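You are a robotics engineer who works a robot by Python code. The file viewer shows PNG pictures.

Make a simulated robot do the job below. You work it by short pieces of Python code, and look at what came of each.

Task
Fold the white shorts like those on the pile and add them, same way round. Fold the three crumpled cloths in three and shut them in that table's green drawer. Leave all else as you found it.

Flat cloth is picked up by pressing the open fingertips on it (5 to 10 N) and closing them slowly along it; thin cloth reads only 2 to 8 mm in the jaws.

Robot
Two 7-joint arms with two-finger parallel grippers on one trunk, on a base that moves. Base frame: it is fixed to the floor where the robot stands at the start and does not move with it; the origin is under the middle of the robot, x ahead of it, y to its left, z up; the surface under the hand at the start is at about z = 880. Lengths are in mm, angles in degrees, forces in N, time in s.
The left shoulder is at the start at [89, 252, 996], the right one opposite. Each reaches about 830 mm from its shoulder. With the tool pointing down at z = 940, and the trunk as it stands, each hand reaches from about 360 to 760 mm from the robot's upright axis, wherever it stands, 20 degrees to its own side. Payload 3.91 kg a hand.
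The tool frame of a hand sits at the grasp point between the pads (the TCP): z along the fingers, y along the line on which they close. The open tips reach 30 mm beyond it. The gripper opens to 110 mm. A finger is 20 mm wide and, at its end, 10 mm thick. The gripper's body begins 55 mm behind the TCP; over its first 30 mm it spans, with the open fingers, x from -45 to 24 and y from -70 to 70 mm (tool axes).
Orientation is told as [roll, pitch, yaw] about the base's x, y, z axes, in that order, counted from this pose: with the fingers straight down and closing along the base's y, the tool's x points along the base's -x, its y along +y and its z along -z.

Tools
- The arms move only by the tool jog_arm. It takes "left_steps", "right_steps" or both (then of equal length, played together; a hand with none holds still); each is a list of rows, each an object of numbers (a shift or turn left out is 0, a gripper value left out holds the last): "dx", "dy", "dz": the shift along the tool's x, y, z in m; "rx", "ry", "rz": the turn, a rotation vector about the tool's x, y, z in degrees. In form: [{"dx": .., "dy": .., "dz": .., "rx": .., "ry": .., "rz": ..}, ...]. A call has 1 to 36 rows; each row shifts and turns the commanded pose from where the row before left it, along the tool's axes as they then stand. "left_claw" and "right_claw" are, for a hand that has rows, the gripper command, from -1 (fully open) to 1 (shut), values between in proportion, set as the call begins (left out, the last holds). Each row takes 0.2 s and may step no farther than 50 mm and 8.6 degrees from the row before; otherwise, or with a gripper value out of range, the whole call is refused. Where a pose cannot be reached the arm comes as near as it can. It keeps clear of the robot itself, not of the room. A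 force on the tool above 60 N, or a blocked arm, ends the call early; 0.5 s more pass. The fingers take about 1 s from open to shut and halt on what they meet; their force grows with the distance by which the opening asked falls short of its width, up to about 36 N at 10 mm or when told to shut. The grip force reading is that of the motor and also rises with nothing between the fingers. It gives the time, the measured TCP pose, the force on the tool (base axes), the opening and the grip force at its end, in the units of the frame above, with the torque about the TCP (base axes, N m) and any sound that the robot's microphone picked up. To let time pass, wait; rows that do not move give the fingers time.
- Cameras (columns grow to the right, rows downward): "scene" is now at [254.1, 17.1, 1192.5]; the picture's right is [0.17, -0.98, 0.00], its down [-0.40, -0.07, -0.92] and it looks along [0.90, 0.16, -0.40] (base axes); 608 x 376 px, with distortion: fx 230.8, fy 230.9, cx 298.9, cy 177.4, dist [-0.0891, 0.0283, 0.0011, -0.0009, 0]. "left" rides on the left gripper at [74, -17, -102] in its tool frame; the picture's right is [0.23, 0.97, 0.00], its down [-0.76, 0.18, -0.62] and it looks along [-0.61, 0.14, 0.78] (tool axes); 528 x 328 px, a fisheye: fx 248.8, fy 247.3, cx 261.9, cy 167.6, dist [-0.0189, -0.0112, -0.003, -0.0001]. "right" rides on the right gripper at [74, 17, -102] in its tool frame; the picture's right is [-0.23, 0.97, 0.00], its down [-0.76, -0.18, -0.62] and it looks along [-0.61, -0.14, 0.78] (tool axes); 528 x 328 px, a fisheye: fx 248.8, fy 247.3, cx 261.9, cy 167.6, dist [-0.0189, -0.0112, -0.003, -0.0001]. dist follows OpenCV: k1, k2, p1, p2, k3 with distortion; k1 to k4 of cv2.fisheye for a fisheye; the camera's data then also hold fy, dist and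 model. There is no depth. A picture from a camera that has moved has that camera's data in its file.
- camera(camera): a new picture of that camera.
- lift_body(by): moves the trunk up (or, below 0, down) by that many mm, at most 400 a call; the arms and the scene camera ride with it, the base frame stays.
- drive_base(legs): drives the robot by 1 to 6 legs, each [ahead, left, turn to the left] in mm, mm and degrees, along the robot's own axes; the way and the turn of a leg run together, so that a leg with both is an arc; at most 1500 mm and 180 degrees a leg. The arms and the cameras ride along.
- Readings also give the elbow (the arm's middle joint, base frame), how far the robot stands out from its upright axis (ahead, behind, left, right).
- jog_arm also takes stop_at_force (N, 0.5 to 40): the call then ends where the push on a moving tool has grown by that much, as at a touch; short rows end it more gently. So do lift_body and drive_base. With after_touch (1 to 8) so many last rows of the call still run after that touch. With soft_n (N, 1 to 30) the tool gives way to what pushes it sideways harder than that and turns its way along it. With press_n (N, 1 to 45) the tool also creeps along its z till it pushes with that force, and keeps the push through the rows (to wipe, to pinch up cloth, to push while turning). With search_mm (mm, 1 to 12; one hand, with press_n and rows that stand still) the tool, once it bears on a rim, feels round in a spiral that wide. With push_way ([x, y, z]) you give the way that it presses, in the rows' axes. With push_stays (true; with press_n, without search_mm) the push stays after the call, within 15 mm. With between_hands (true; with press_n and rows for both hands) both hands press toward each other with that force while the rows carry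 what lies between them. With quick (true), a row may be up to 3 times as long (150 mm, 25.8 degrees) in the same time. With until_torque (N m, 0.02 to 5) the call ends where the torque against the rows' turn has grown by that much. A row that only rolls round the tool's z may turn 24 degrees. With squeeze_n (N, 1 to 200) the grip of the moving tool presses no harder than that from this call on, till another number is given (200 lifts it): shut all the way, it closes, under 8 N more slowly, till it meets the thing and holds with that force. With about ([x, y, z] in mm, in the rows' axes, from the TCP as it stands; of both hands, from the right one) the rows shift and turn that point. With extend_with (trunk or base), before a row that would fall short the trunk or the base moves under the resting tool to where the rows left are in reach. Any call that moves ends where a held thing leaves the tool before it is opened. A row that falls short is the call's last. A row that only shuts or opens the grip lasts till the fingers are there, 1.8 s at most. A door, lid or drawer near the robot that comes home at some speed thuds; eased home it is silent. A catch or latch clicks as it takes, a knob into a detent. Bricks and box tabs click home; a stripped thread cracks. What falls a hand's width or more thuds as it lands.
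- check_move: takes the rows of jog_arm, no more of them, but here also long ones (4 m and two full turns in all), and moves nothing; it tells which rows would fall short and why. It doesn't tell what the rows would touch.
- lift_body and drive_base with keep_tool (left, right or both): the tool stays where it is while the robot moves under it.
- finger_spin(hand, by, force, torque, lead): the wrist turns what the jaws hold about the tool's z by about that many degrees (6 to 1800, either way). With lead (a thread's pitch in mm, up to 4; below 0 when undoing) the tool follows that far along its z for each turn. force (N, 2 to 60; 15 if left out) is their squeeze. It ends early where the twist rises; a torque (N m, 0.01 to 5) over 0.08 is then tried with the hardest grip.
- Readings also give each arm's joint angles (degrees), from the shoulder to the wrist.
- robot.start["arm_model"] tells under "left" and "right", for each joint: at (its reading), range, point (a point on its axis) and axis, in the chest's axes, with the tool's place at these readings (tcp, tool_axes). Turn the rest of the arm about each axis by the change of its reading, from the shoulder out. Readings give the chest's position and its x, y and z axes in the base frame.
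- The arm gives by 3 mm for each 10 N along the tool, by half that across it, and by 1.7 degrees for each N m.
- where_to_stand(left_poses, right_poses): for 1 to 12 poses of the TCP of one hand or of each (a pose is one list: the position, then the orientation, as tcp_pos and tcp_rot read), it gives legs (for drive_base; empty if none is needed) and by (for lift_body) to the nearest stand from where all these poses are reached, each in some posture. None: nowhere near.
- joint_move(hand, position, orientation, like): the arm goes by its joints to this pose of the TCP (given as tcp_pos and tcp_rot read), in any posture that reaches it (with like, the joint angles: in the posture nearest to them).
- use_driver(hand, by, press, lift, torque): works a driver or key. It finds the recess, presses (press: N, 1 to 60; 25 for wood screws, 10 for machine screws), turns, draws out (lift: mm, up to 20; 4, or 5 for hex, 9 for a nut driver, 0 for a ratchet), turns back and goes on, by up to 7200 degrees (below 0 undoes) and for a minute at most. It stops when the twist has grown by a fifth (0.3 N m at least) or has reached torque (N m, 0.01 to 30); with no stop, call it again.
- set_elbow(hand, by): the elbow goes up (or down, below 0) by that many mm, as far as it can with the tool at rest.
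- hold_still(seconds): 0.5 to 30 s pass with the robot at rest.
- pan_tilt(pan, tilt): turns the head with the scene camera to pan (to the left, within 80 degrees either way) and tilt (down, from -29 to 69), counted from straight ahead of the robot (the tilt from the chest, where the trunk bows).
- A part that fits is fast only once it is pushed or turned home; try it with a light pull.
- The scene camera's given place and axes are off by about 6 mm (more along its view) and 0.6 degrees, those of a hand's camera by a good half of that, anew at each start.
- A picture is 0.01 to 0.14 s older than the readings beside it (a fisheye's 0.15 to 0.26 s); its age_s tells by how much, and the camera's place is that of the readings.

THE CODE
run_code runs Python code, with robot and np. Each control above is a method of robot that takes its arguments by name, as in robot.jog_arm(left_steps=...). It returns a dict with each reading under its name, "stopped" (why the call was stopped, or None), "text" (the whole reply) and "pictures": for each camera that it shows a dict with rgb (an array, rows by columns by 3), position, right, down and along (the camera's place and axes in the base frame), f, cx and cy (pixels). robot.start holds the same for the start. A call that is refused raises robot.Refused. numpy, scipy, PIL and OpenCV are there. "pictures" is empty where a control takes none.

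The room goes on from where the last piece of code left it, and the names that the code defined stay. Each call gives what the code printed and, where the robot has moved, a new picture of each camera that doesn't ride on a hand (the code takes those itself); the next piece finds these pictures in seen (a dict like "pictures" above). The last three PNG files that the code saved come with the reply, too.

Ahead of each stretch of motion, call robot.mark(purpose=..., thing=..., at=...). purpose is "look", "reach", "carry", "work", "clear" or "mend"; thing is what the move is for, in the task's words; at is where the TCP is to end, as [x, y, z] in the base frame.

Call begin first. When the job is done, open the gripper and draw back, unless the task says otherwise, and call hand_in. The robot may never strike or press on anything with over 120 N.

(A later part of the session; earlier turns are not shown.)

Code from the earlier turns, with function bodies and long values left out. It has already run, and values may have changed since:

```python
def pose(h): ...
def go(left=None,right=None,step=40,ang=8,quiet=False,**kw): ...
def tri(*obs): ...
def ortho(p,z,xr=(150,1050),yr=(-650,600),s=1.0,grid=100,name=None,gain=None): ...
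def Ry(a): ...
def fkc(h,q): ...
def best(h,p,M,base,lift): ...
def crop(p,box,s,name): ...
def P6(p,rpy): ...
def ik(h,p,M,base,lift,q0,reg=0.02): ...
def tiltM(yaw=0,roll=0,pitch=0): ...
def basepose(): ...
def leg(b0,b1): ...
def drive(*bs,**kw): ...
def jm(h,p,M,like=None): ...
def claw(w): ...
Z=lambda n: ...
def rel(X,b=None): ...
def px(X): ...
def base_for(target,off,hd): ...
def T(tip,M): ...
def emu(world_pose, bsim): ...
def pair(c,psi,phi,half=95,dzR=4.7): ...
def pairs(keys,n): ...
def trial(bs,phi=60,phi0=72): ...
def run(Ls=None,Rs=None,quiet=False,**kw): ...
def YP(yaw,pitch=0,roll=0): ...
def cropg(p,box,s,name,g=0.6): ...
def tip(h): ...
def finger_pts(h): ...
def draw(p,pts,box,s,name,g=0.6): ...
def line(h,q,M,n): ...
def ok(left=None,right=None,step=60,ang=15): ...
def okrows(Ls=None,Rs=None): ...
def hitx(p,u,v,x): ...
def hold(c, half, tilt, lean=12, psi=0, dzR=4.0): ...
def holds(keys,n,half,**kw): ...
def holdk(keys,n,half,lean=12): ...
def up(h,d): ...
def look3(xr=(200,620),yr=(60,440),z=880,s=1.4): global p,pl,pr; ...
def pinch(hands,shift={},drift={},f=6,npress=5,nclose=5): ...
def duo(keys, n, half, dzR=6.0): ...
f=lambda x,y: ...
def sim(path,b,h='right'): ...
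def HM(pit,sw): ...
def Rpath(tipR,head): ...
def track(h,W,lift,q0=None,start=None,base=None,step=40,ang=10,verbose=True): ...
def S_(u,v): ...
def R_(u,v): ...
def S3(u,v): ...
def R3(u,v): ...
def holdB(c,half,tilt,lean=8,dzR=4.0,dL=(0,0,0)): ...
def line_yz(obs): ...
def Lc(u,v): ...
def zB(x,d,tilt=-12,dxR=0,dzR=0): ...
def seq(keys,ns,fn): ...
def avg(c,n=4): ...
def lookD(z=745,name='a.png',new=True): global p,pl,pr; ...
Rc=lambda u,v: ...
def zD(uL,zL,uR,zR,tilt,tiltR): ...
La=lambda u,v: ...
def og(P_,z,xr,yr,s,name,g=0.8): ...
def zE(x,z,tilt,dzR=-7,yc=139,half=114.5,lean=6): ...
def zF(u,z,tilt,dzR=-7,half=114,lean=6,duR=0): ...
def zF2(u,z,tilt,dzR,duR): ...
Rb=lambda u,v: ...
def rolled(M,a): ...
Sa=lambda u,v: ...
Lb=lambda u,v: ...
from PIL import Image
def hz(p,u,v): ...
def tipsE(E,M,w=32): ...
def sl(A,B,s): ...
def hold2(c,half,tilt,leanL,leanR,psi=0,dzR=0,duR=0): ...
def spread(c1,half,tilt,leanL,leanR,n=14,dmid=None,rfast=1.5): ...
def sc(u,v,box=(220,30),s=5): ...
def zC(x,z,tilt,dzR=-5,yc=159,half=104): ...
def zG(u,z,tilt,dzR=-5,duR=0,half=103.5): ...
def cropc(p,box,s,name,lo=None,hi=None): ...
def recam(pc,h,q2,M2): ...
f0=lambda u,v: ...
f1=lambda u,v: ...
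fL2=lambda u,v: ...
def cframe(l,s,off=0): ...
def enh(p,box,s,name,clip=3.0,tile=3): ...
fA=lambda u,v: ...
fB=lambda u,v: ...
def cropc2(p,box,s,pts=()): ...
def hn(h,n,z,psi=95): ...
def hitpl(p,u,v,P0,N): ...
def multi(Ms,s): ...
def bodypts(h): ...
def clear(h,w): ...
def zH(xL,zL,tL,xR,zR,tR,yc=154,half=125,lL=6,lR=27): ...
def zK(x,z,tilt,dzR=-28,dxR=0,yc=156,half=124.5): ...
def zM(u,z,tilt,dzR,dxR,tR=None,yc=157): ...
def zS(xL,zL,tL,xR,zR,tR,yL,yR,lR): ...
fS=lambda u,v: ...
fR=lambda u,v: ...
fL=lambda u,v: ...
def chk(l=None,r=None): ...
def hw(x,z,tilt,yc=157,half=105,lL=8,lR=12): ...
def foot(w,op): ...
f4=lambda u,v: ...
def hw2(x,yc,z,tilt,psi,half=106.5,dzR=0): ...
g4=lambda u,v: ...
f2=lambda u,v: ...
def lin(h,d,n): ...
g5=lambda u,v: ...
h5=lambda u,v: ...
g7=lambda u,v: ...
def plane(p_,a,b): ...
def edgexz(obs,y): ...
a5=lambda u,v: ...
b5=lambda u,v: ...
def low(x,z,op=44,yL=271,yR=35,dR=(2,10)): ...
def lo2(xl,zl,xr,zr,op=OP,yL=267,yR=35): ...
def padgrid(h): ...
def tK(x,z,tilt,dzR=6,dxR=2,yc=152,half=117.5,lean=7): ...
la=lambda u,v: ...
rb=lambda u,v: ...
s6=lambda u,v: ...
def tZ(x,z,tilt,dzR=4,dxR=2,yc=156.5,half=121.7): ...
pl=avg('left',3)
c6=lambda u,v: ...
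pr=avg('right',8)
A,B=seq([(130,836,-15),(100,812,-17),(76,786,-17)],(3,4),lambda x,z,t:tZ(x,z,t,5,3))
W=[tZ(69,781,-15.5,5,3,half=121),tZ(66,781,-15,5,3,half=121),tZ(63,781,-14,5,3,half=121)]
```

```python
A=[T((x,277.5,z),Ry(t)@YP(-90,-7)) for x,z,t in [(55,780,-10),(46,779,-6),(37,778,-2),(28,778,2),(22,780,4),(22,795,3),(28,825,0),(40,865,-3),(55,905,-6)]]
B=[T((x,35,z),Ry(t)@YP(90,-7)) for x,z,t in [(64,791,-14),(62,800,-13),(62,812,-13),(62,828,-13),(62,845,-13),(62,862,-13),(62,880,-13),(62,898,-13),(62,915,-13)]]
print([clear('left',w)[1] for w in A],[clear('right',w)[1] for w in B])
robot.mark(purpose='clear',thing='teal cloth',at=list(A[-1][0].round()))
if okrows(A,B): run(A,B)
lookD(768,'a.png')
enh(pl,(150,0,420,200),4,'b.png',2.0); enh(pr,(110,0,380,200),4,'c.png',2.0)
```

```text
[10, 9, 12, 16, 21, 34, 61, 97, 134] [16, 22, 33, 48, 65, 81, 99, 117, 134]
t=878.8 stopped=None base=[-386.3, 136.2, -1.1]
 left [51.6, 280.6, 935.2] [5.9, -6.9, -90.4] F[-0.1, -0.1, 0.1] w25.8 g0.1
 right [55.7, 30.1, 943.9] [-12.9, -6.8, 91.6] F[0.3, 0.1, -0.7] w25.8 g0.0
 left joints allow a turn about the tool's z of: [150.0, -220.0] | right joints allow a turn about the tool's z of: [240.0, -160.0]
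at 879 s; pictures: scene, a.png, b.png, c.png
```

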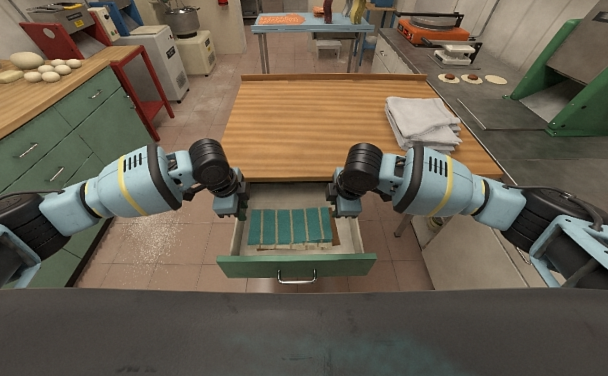

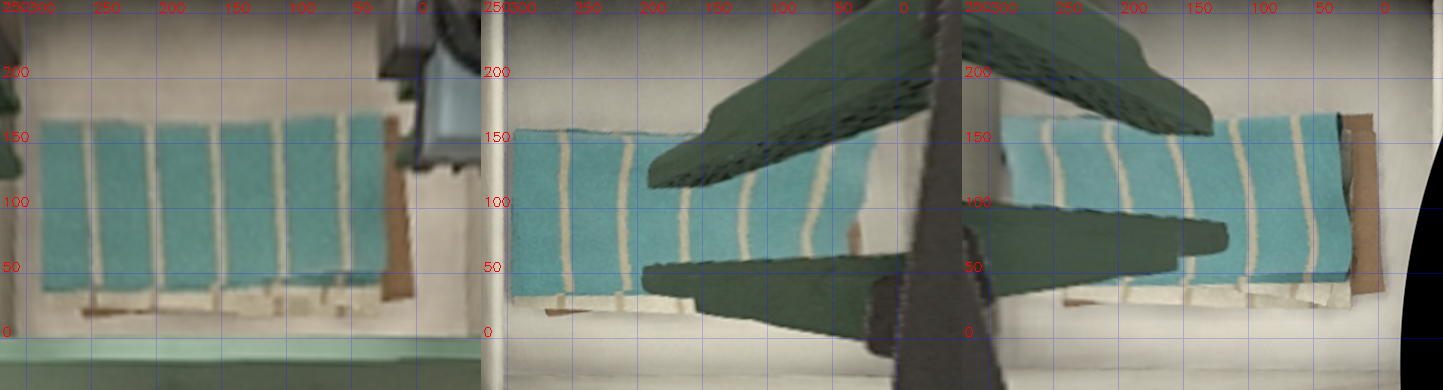

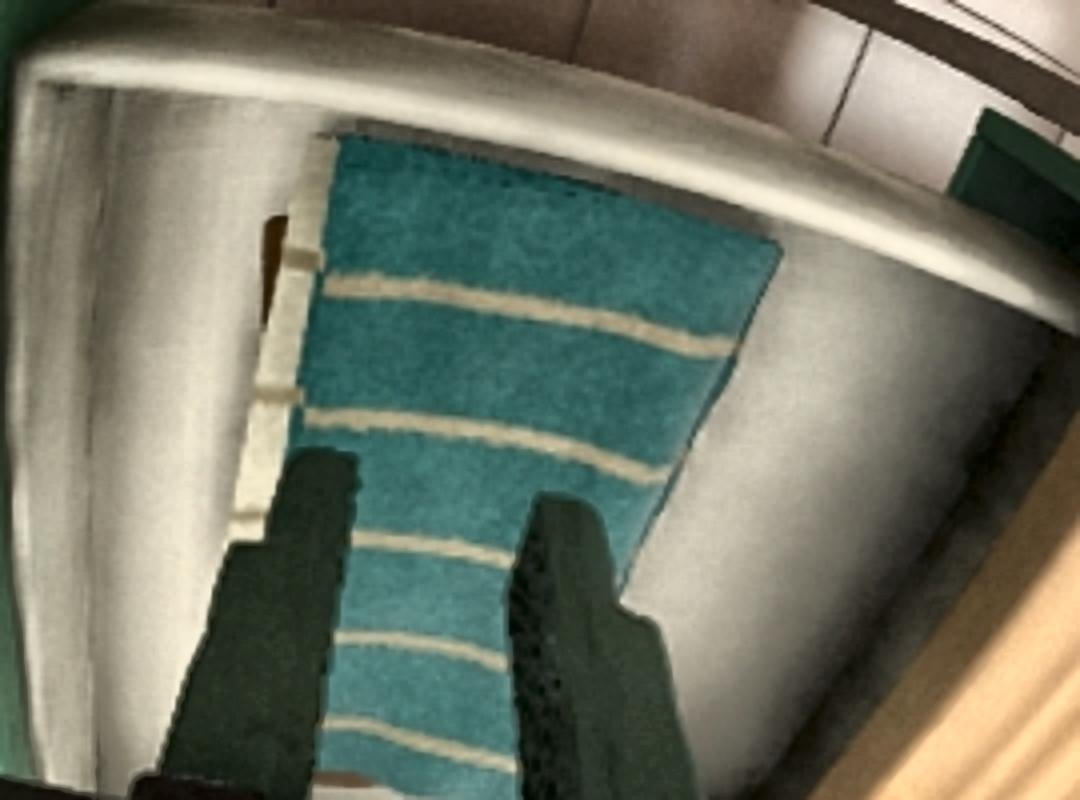

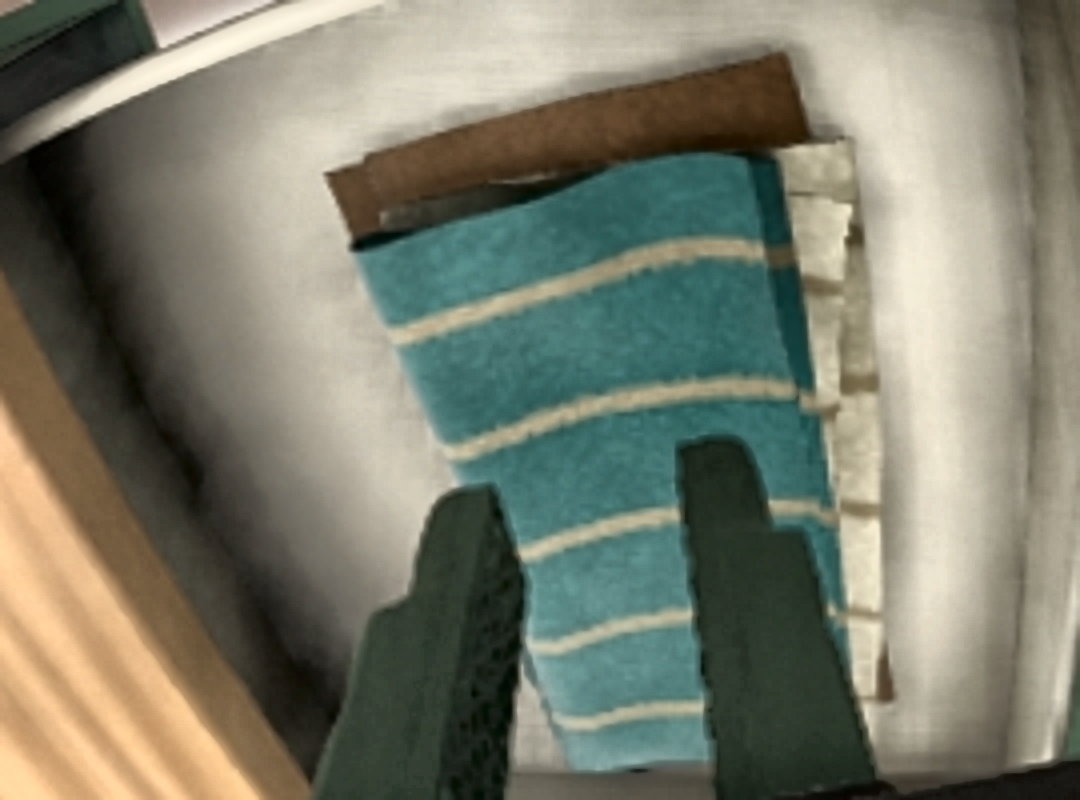

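```python
print('top of teal',tri((pl,*(150+353/4-.5,535/4-.5)),(pr,*(110+836/4-.5,518/4-.5))))
MP=lambda t:Ry(t)@YP(90,-5)
B=[T((-20,38,912),MP(-16)),T((-88,42,885),MP(-22)),T((-92,44,850),MP(-26)),T((-86,45,806),MP(-30))]
A=[T((50,300,935),Ry(-10)@YP(-90,-8)),T((45,325,965),Ry(-14)@YP(-90,-8)),T((40,340,985),Ry(-17)@YP(-90,-8)),T((35,355,1000),Ry(-20)@YP(-90,-8))]
P2=[T((40,45,802),MP(-42)),T((185,45,798),MP(-55)),T((215,45,798),MP(-55))]
print(ok(A,B),ok(None,B+P2),[clear('right',w) for w in B])
track('right',B+P2,252)
```

```text
top of teal (array([ 51.01508109, 158.03944512, 759.16575747]), [np.float64(9.6), np.float64(9.6)])
True True [('panel', 137), ('panel', 131), ('panel', 102), ('panel', 63)]
[-28.  35. 941.] err 0.0 [ 90.  35. -99. 129.  52. -81.   7.] wrist [ -80.   19. 1123.] elbow [ -81. -287. 1165.]
[-99.  39. 913.] err 0.0 [  81.   32. -106.  139.   32.  -90.   19.] wrist [-170.   23. 1088.] elbow [ -93. -275. 1118.]
[-105.   41.  877.] err 0.0 [ 60.  34. -95. 136.  15. -94.   6.] wrist [-188.   25. 1047.] elbow [-158. -282. 1038.]
[-101.   42.  832.] err 0.0 [ 24.  30. -65. 129.  -6. -88. -23.] wrist [-196.   26.  996.] elbow [-305. -260.  952.]
[ 20.  42. 824.] err 0.0 [ 23.  21. -51. 113. -11. -71. -36.] wrist [-107.   26.  965.] elbow [-297. -216.  936.]
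[161.  42. 815.] err 0.0 [ 44.  20. -61.  87. -15. -53. -21.] wrist [  5.  26. 924.] elbow [-192. -207.  973.]
[191.  42. 815.] err 0.0 [ 49.  18. -64.  80. -12. -50. -19.] wrist [ 35.  26. 924.] elbow [-168. -198.  986.]
at 879 s; pictures: scene
```

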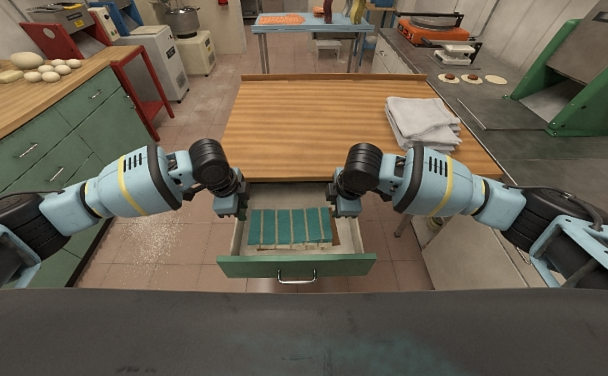

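```python
B=[T((-20,38,912),MP(-16)),T((-80,42,885),MP(-22)),T((-84,44,850),MP(-26)),T((-76,45,812),MP(-30))]
robot.mark(purpose='reach',thing='green drawer',at=list(B[-1][0].round()))
if ok(A,B): go(A,B,step=25,right_claw=claw(3))
pr=avg('right',2); p=avg('scene',3)
cropg(pr,(100,0,430,240),3,'a.png',0.8); enh(p,(200,170,420,300),5,'b.png',2.0); print(tip('right'))
```

```text
t=881.6 stopped=None base=[-386.3, 136.2, -1.1]
 left [25.3, 358.7, 1028.6] [20.2, -7.7, -92.8] F[-0.2, -0.3, 0.0] w25.8 g0.1
 right [-90.9, 43.6, 838.3] [-30.2, -4.6, 92.1] F[0.1, 0.5, 0.0] w3.8 g0.1
 left joints allow a turn about the tool's z of: [150.0, -220.0] | right joints allow a turn about the tool's z of: [210.0, -230.0]
[-75.8957341   46.23099623 812.45527397]
at 882 s; pictures: scene, a.png, b.png
```

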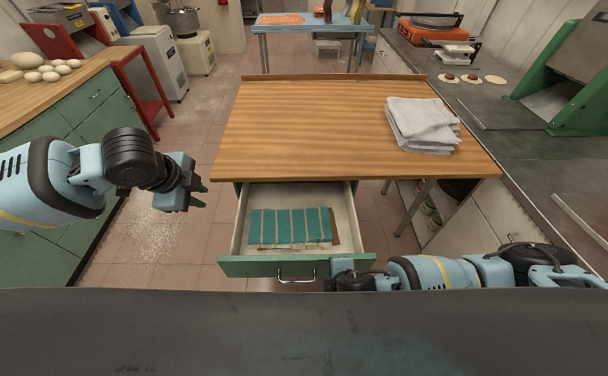

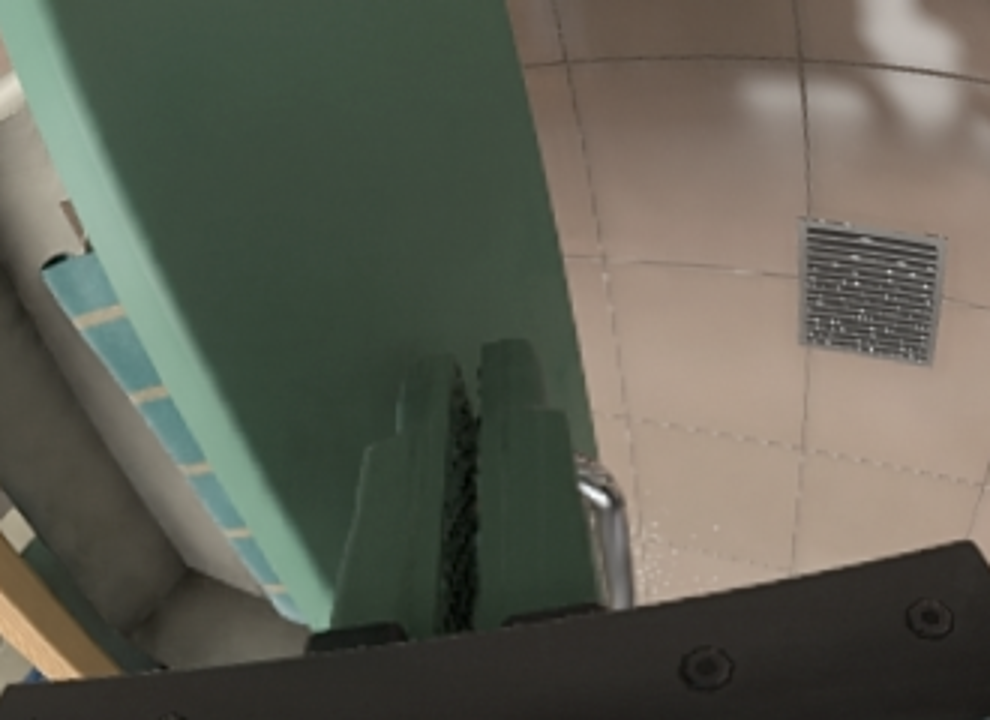

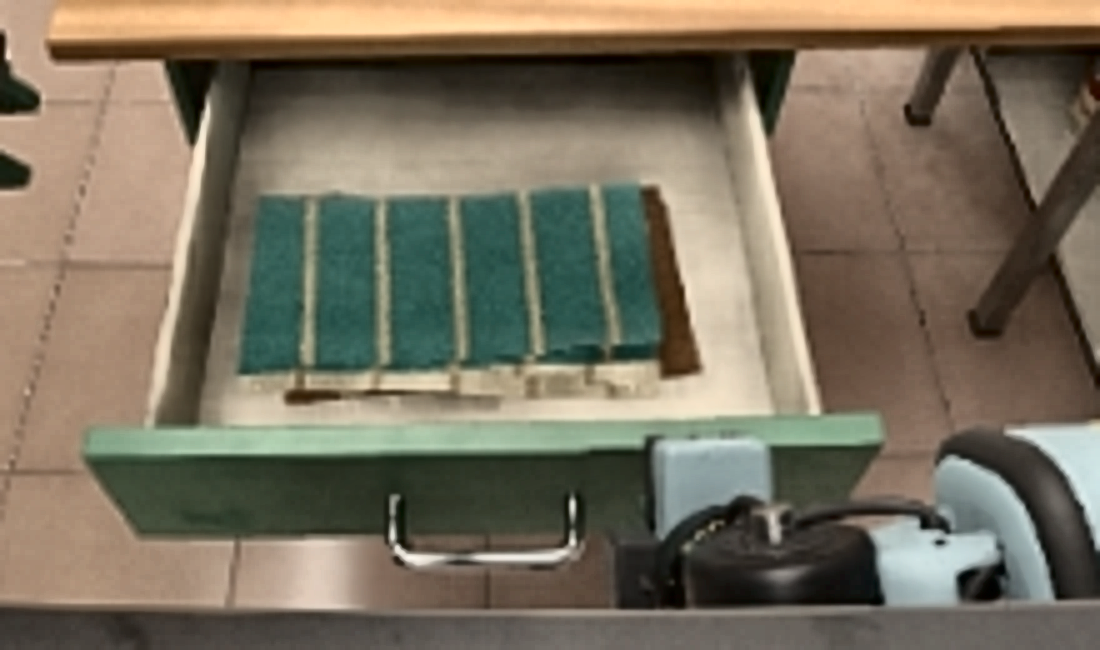

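```python
st=[5,5,6,9,13,17,20,22,22,22,22,22,20,17,14,11,8,6]; xs=-76+np.cumsum(st); print(xs[-1])
B=[]
for x in xs:
    t=-30-25*np.clip((x+55)/220,0,1); B.append(T((x,45,818+12*np.sin(np.radians(t))),MP(t)))
robot.mark(purpose='work',thing='green drawer',at=[192,43,825])
if okrows(None,B): r=run(None,B)
pr=avg('right',2); p=avg('scene',3)
cropg(pr,(100,0,430,240),3,'a.png',0.8); enh(p,(200,140,420,270),5,'b.png',2.0); print(tip('right'))
```

```text
185
t=885.5 stopped=None base=[-386.3, 136.2, -1.1]
 left [25.3, 358.9, 1028.0] [20.1, -7.7, -92.7] F[0.1, -0.4, -0.2] w25.8 g0.1
 right [160.0, 43.1, 825.0] [-54.8, -2.8, 94.4] F[-1.9, 0.0, -2.1] w3.4 g0.1
 right joints allow a turn about the tool's z of: [200.0, -220.0]
[184.37728812  45.82298474 807.72767595]
at 885 s; pictures: scene, a.png, b.png
```

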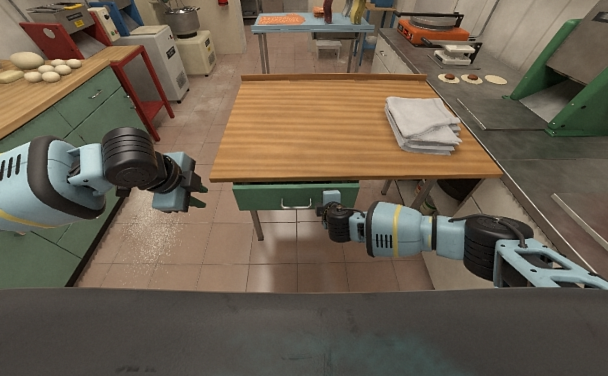

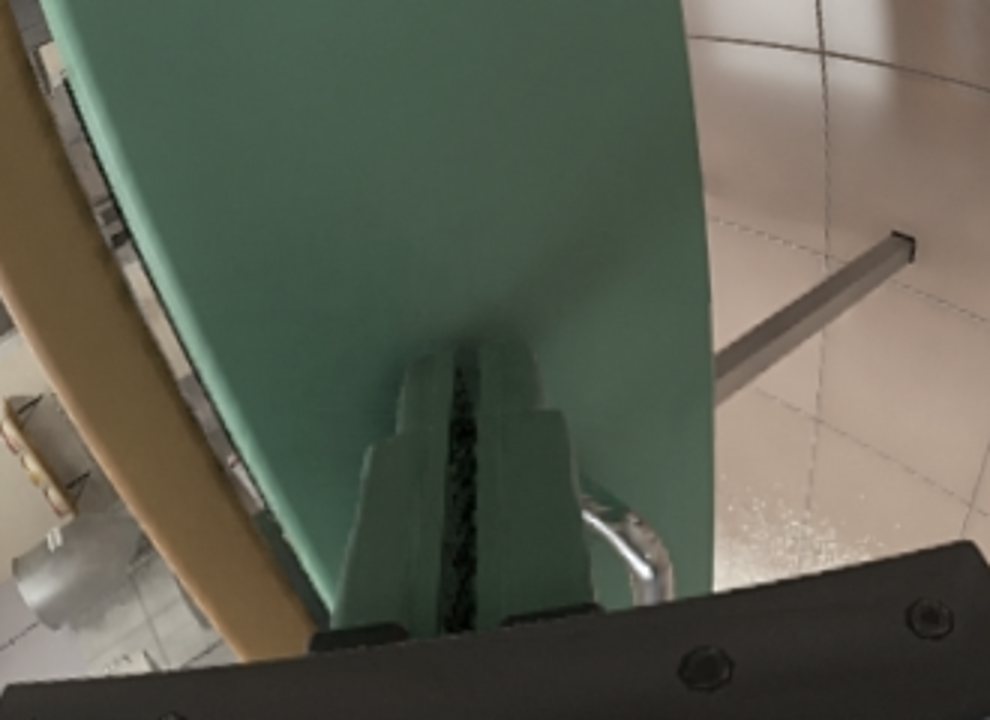

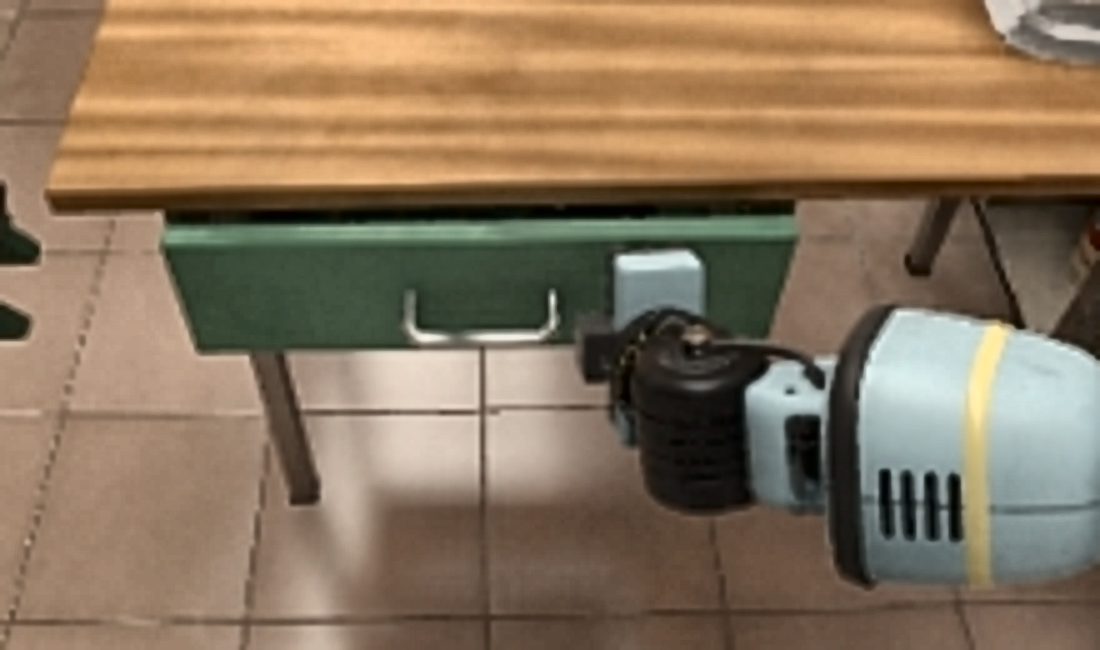

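```python
r=go(None,[T((226,45,808),MP(-55))],step=4,stop_at_force=8)
print(tip('right'))
pr=avg('right',2); p=avg('scene',3)
cropg(pr,(100,0,430,240),3,'a.png',0.8); enh(p,(200,140,420,270),5,'b.png',2.0)
```

```text
t=888.1 stopped=stopped in row 11 (right hand): the force on the tool changed by as much as was asked; the commanded pose now lies on the row's line, as far along as the tool got base=[-386.2, 136.2, -1.1]
 left [25.0, 358.9, 1028.1] [20.2, -7.7, -92.8] F[0.0, -0.4, -0.1] w25.8 g0.1
 right [193.7, 43.7, 825.5] [-55.3, -2.8, 93.9] F[-1.7, 0.0, 0.0] w3.6 g0.0
 right joints allow a turn about the tool's z of: [200.0, -220.0] | heard: thud | stopped in row 11 (right hand): the force on the tool changed by as much as was asked; the commanded pose now lies on the row's line, as far along as the tool got
[218.25046207  46.20989424 808.44200354]
at 888 s; pictures: scene, a.png, b.png
```

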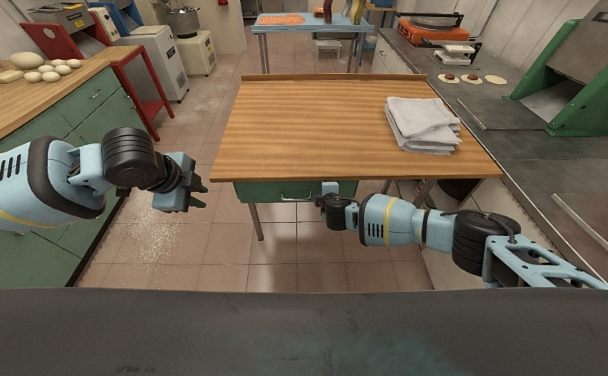

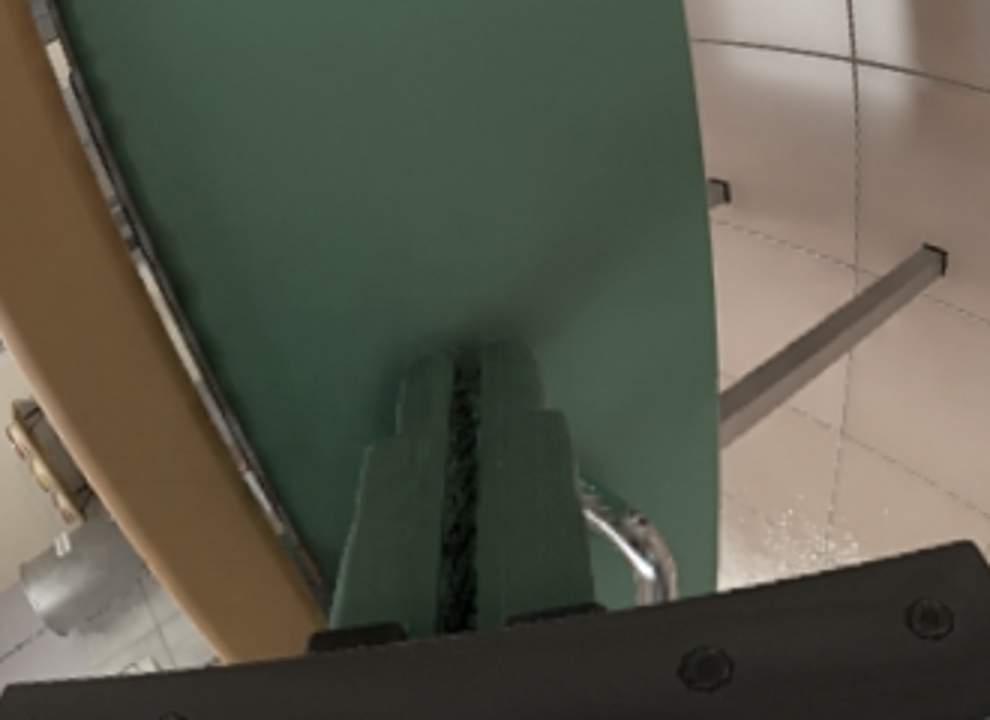

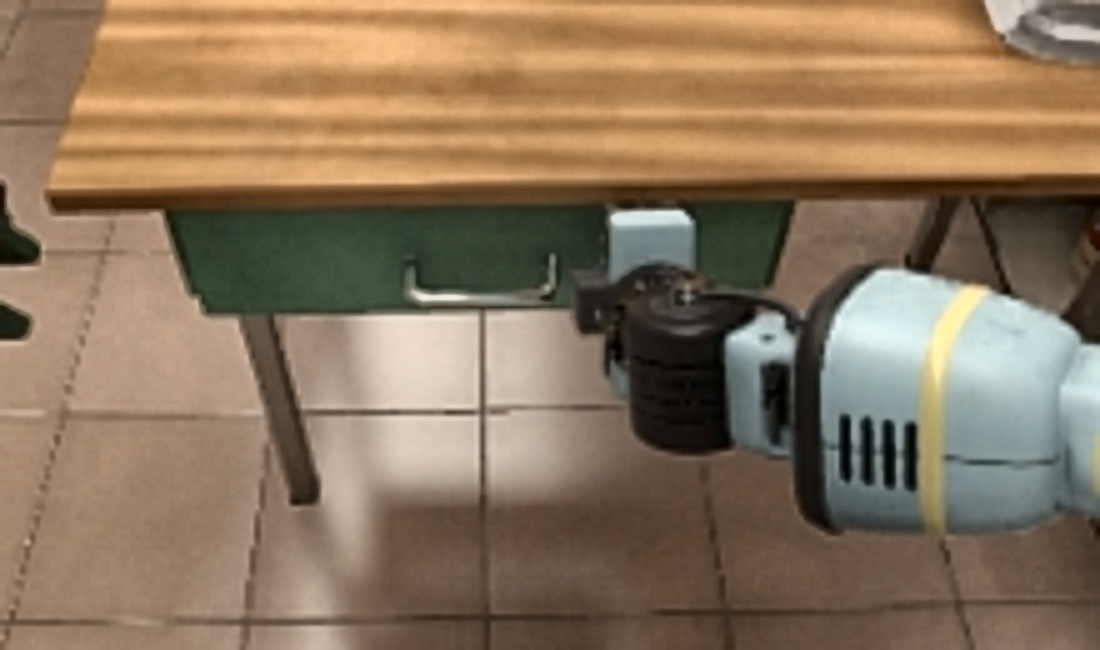

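```python
B=[T((170,40,825),MP(-52))]
robot.mark(purpose='clear',thing='green drawer',at=[20,-85,1005])
go(None,B,step=25,quiet=True)
B=[T((35,-80,980),Ry(-25)@YP(90,-8))]; A=[pose('left')]
if ok(A,B): go(A,B,step=35,left_claw=-1,right_claw=-1)
p=avg('scene',6); pr=avg('right',3); pl=avg('left',3)
cropg(p,(0,0,608,376),2,'a.png',0.85); enh(p,(365,80,485,170),9,'b.png',2.0)
draw(p,[(190,134,789),(190,87,789),(190,182,789)],(220,165,380,225),7,'c.png',0.8)
```

```text
t=891.0 stopped=None base=[-386.3, 136.2, -1.1]
 left [25.0, 359.0, 1027.8] [20.1, -7.7, -92.7] F[-0.1, -0.3, -0.3] w110.0 g0.0
 right [22.0, -84.5, 1006.9] [-25.4, -7.6, 93.5] F[0.3, 0.6, -0.2] w109.6 g0.1
 left joints allow a turn about the tool's z of: [150.0, -220.0] | right joints allow a turn about the tool's z of: [240.0, -180.0]
at 891 s; pictures: scene, a.png, b.png, c.png
```

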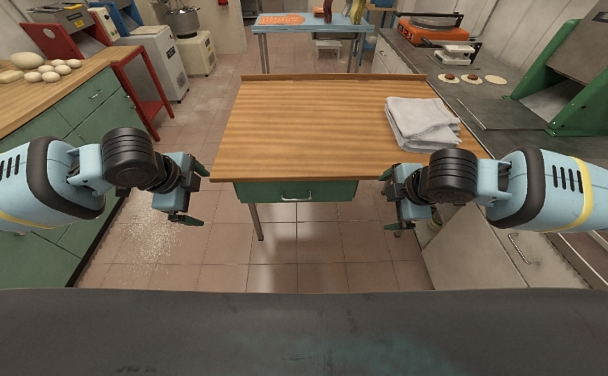

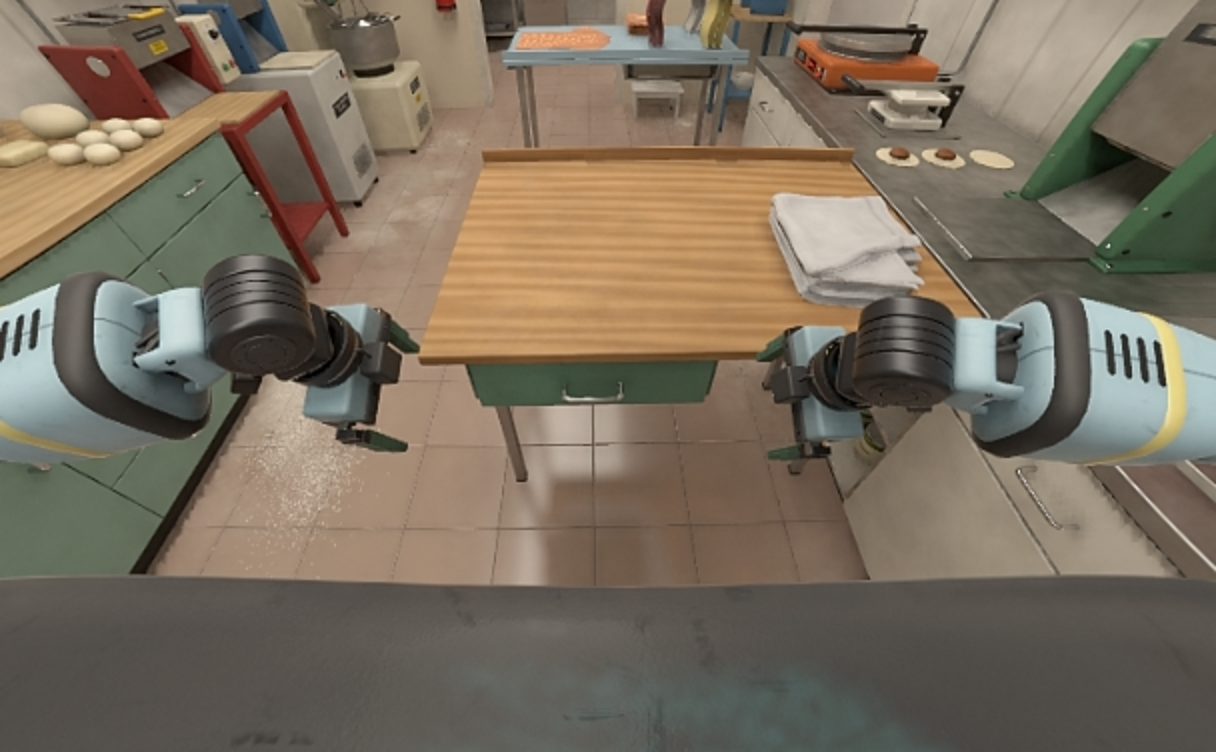

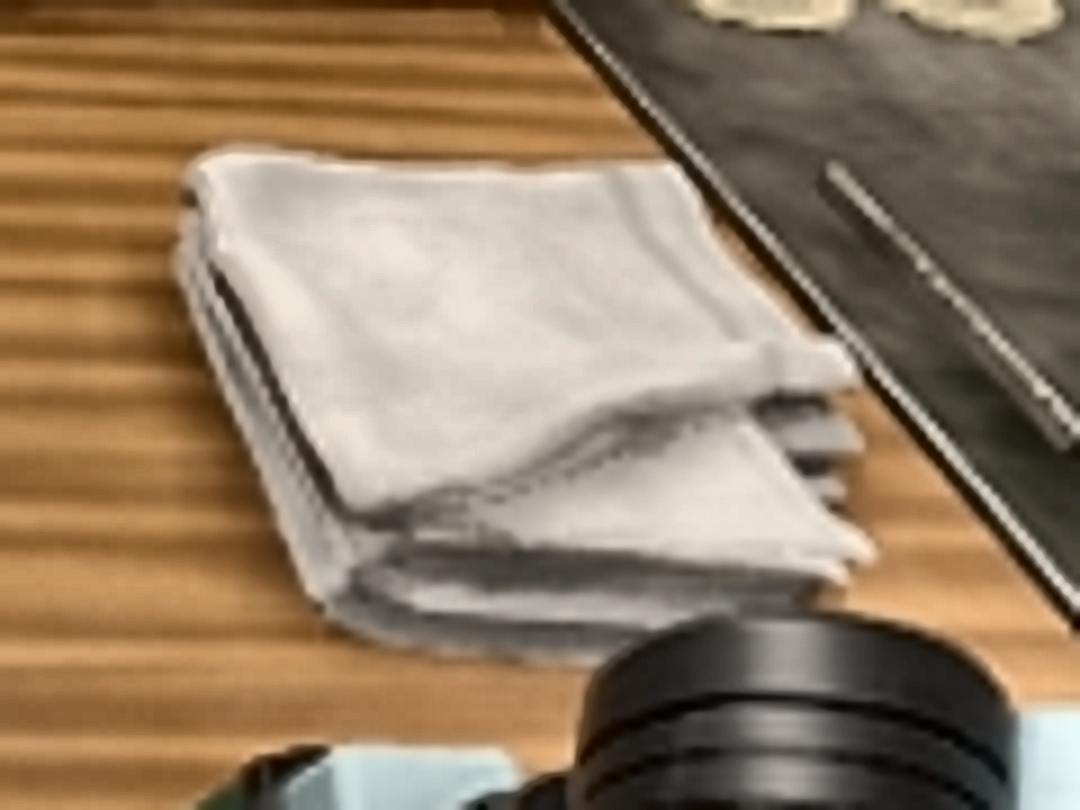

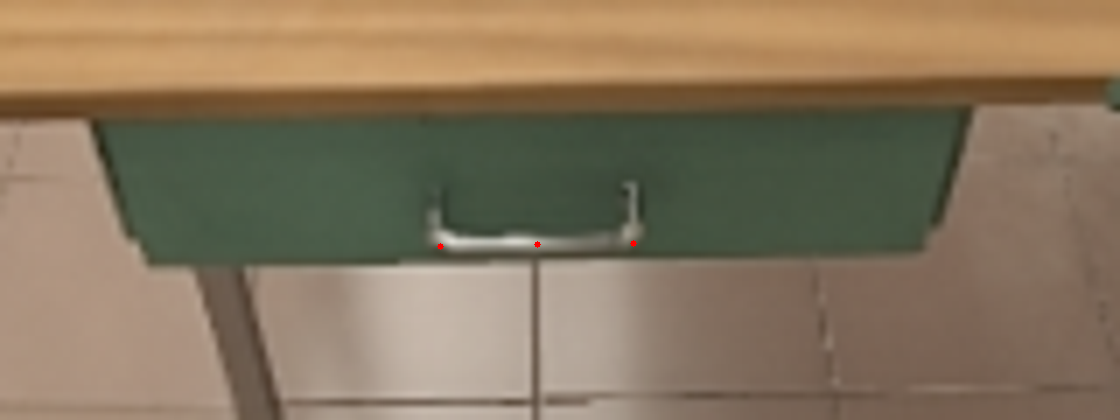

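```python
p0=robot.start['pictures']['scene']
cropg(p0,(0,0,608,376),2,'a.png',0.85)
im=np.hstack([ortho(p0,905,xr=(260,700),yr=(-620,-180),s=1.3,grid=100),ortho(p,930,xr=(260,700),yr=(-620,-180),s=1.3,grid=100)])
Image.fromarray(im).save('b.png')
```

```text
at 891 s; pictures: a.png, b.png
```

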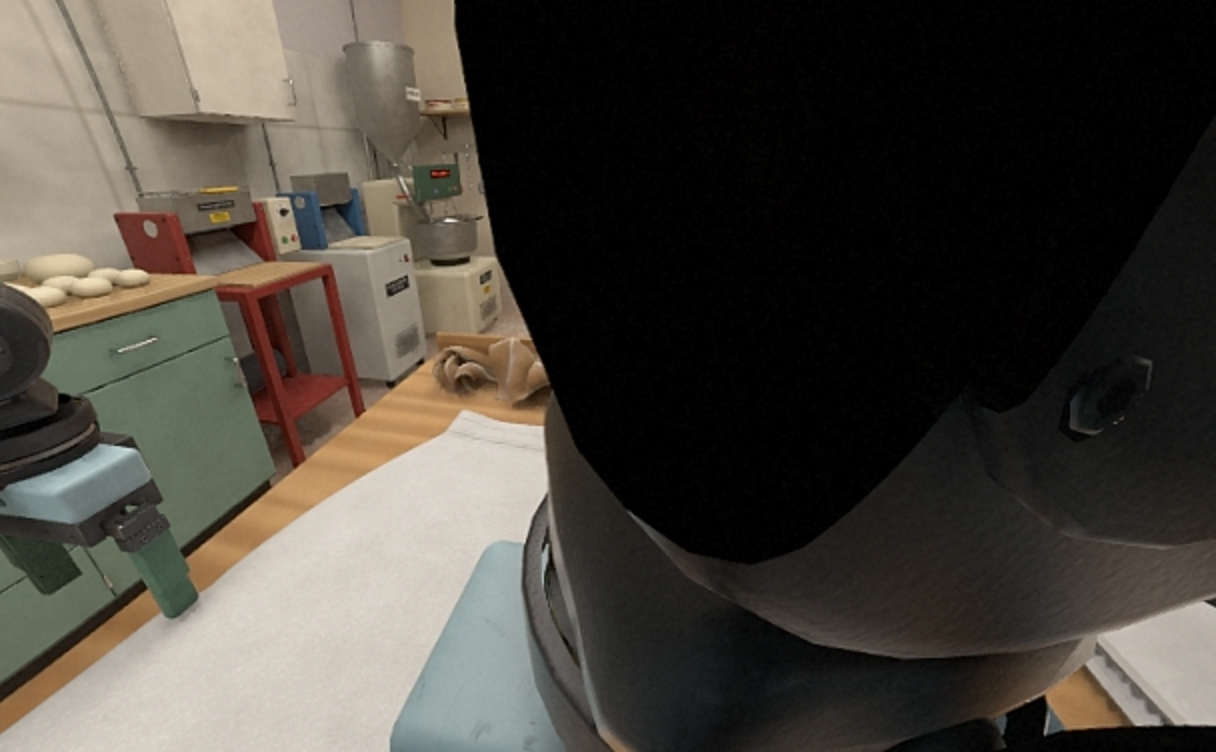

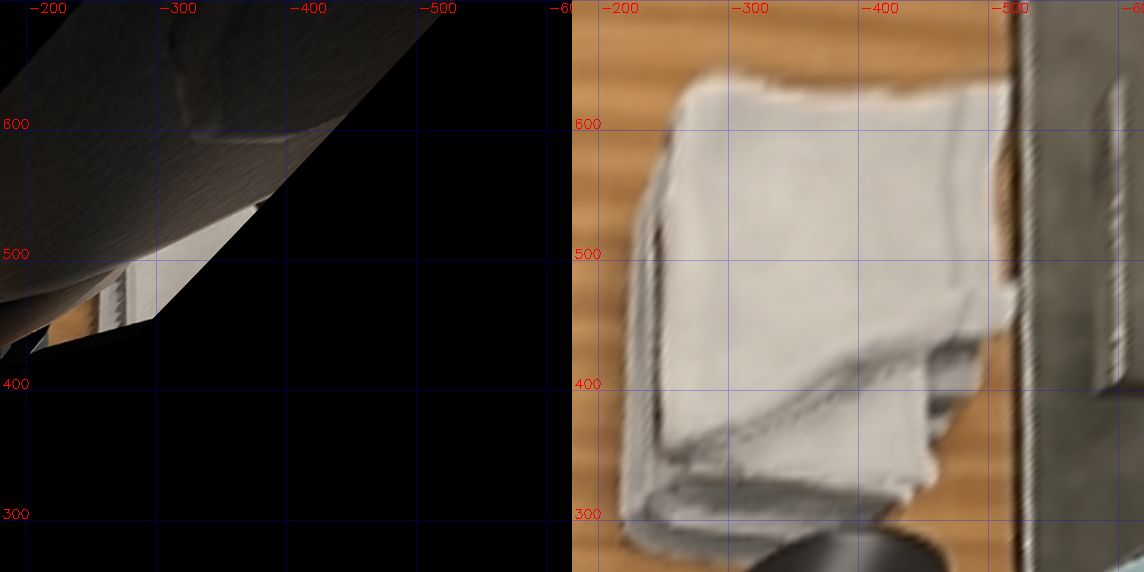

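Request:
hand_in()

```text
Handed in.
```

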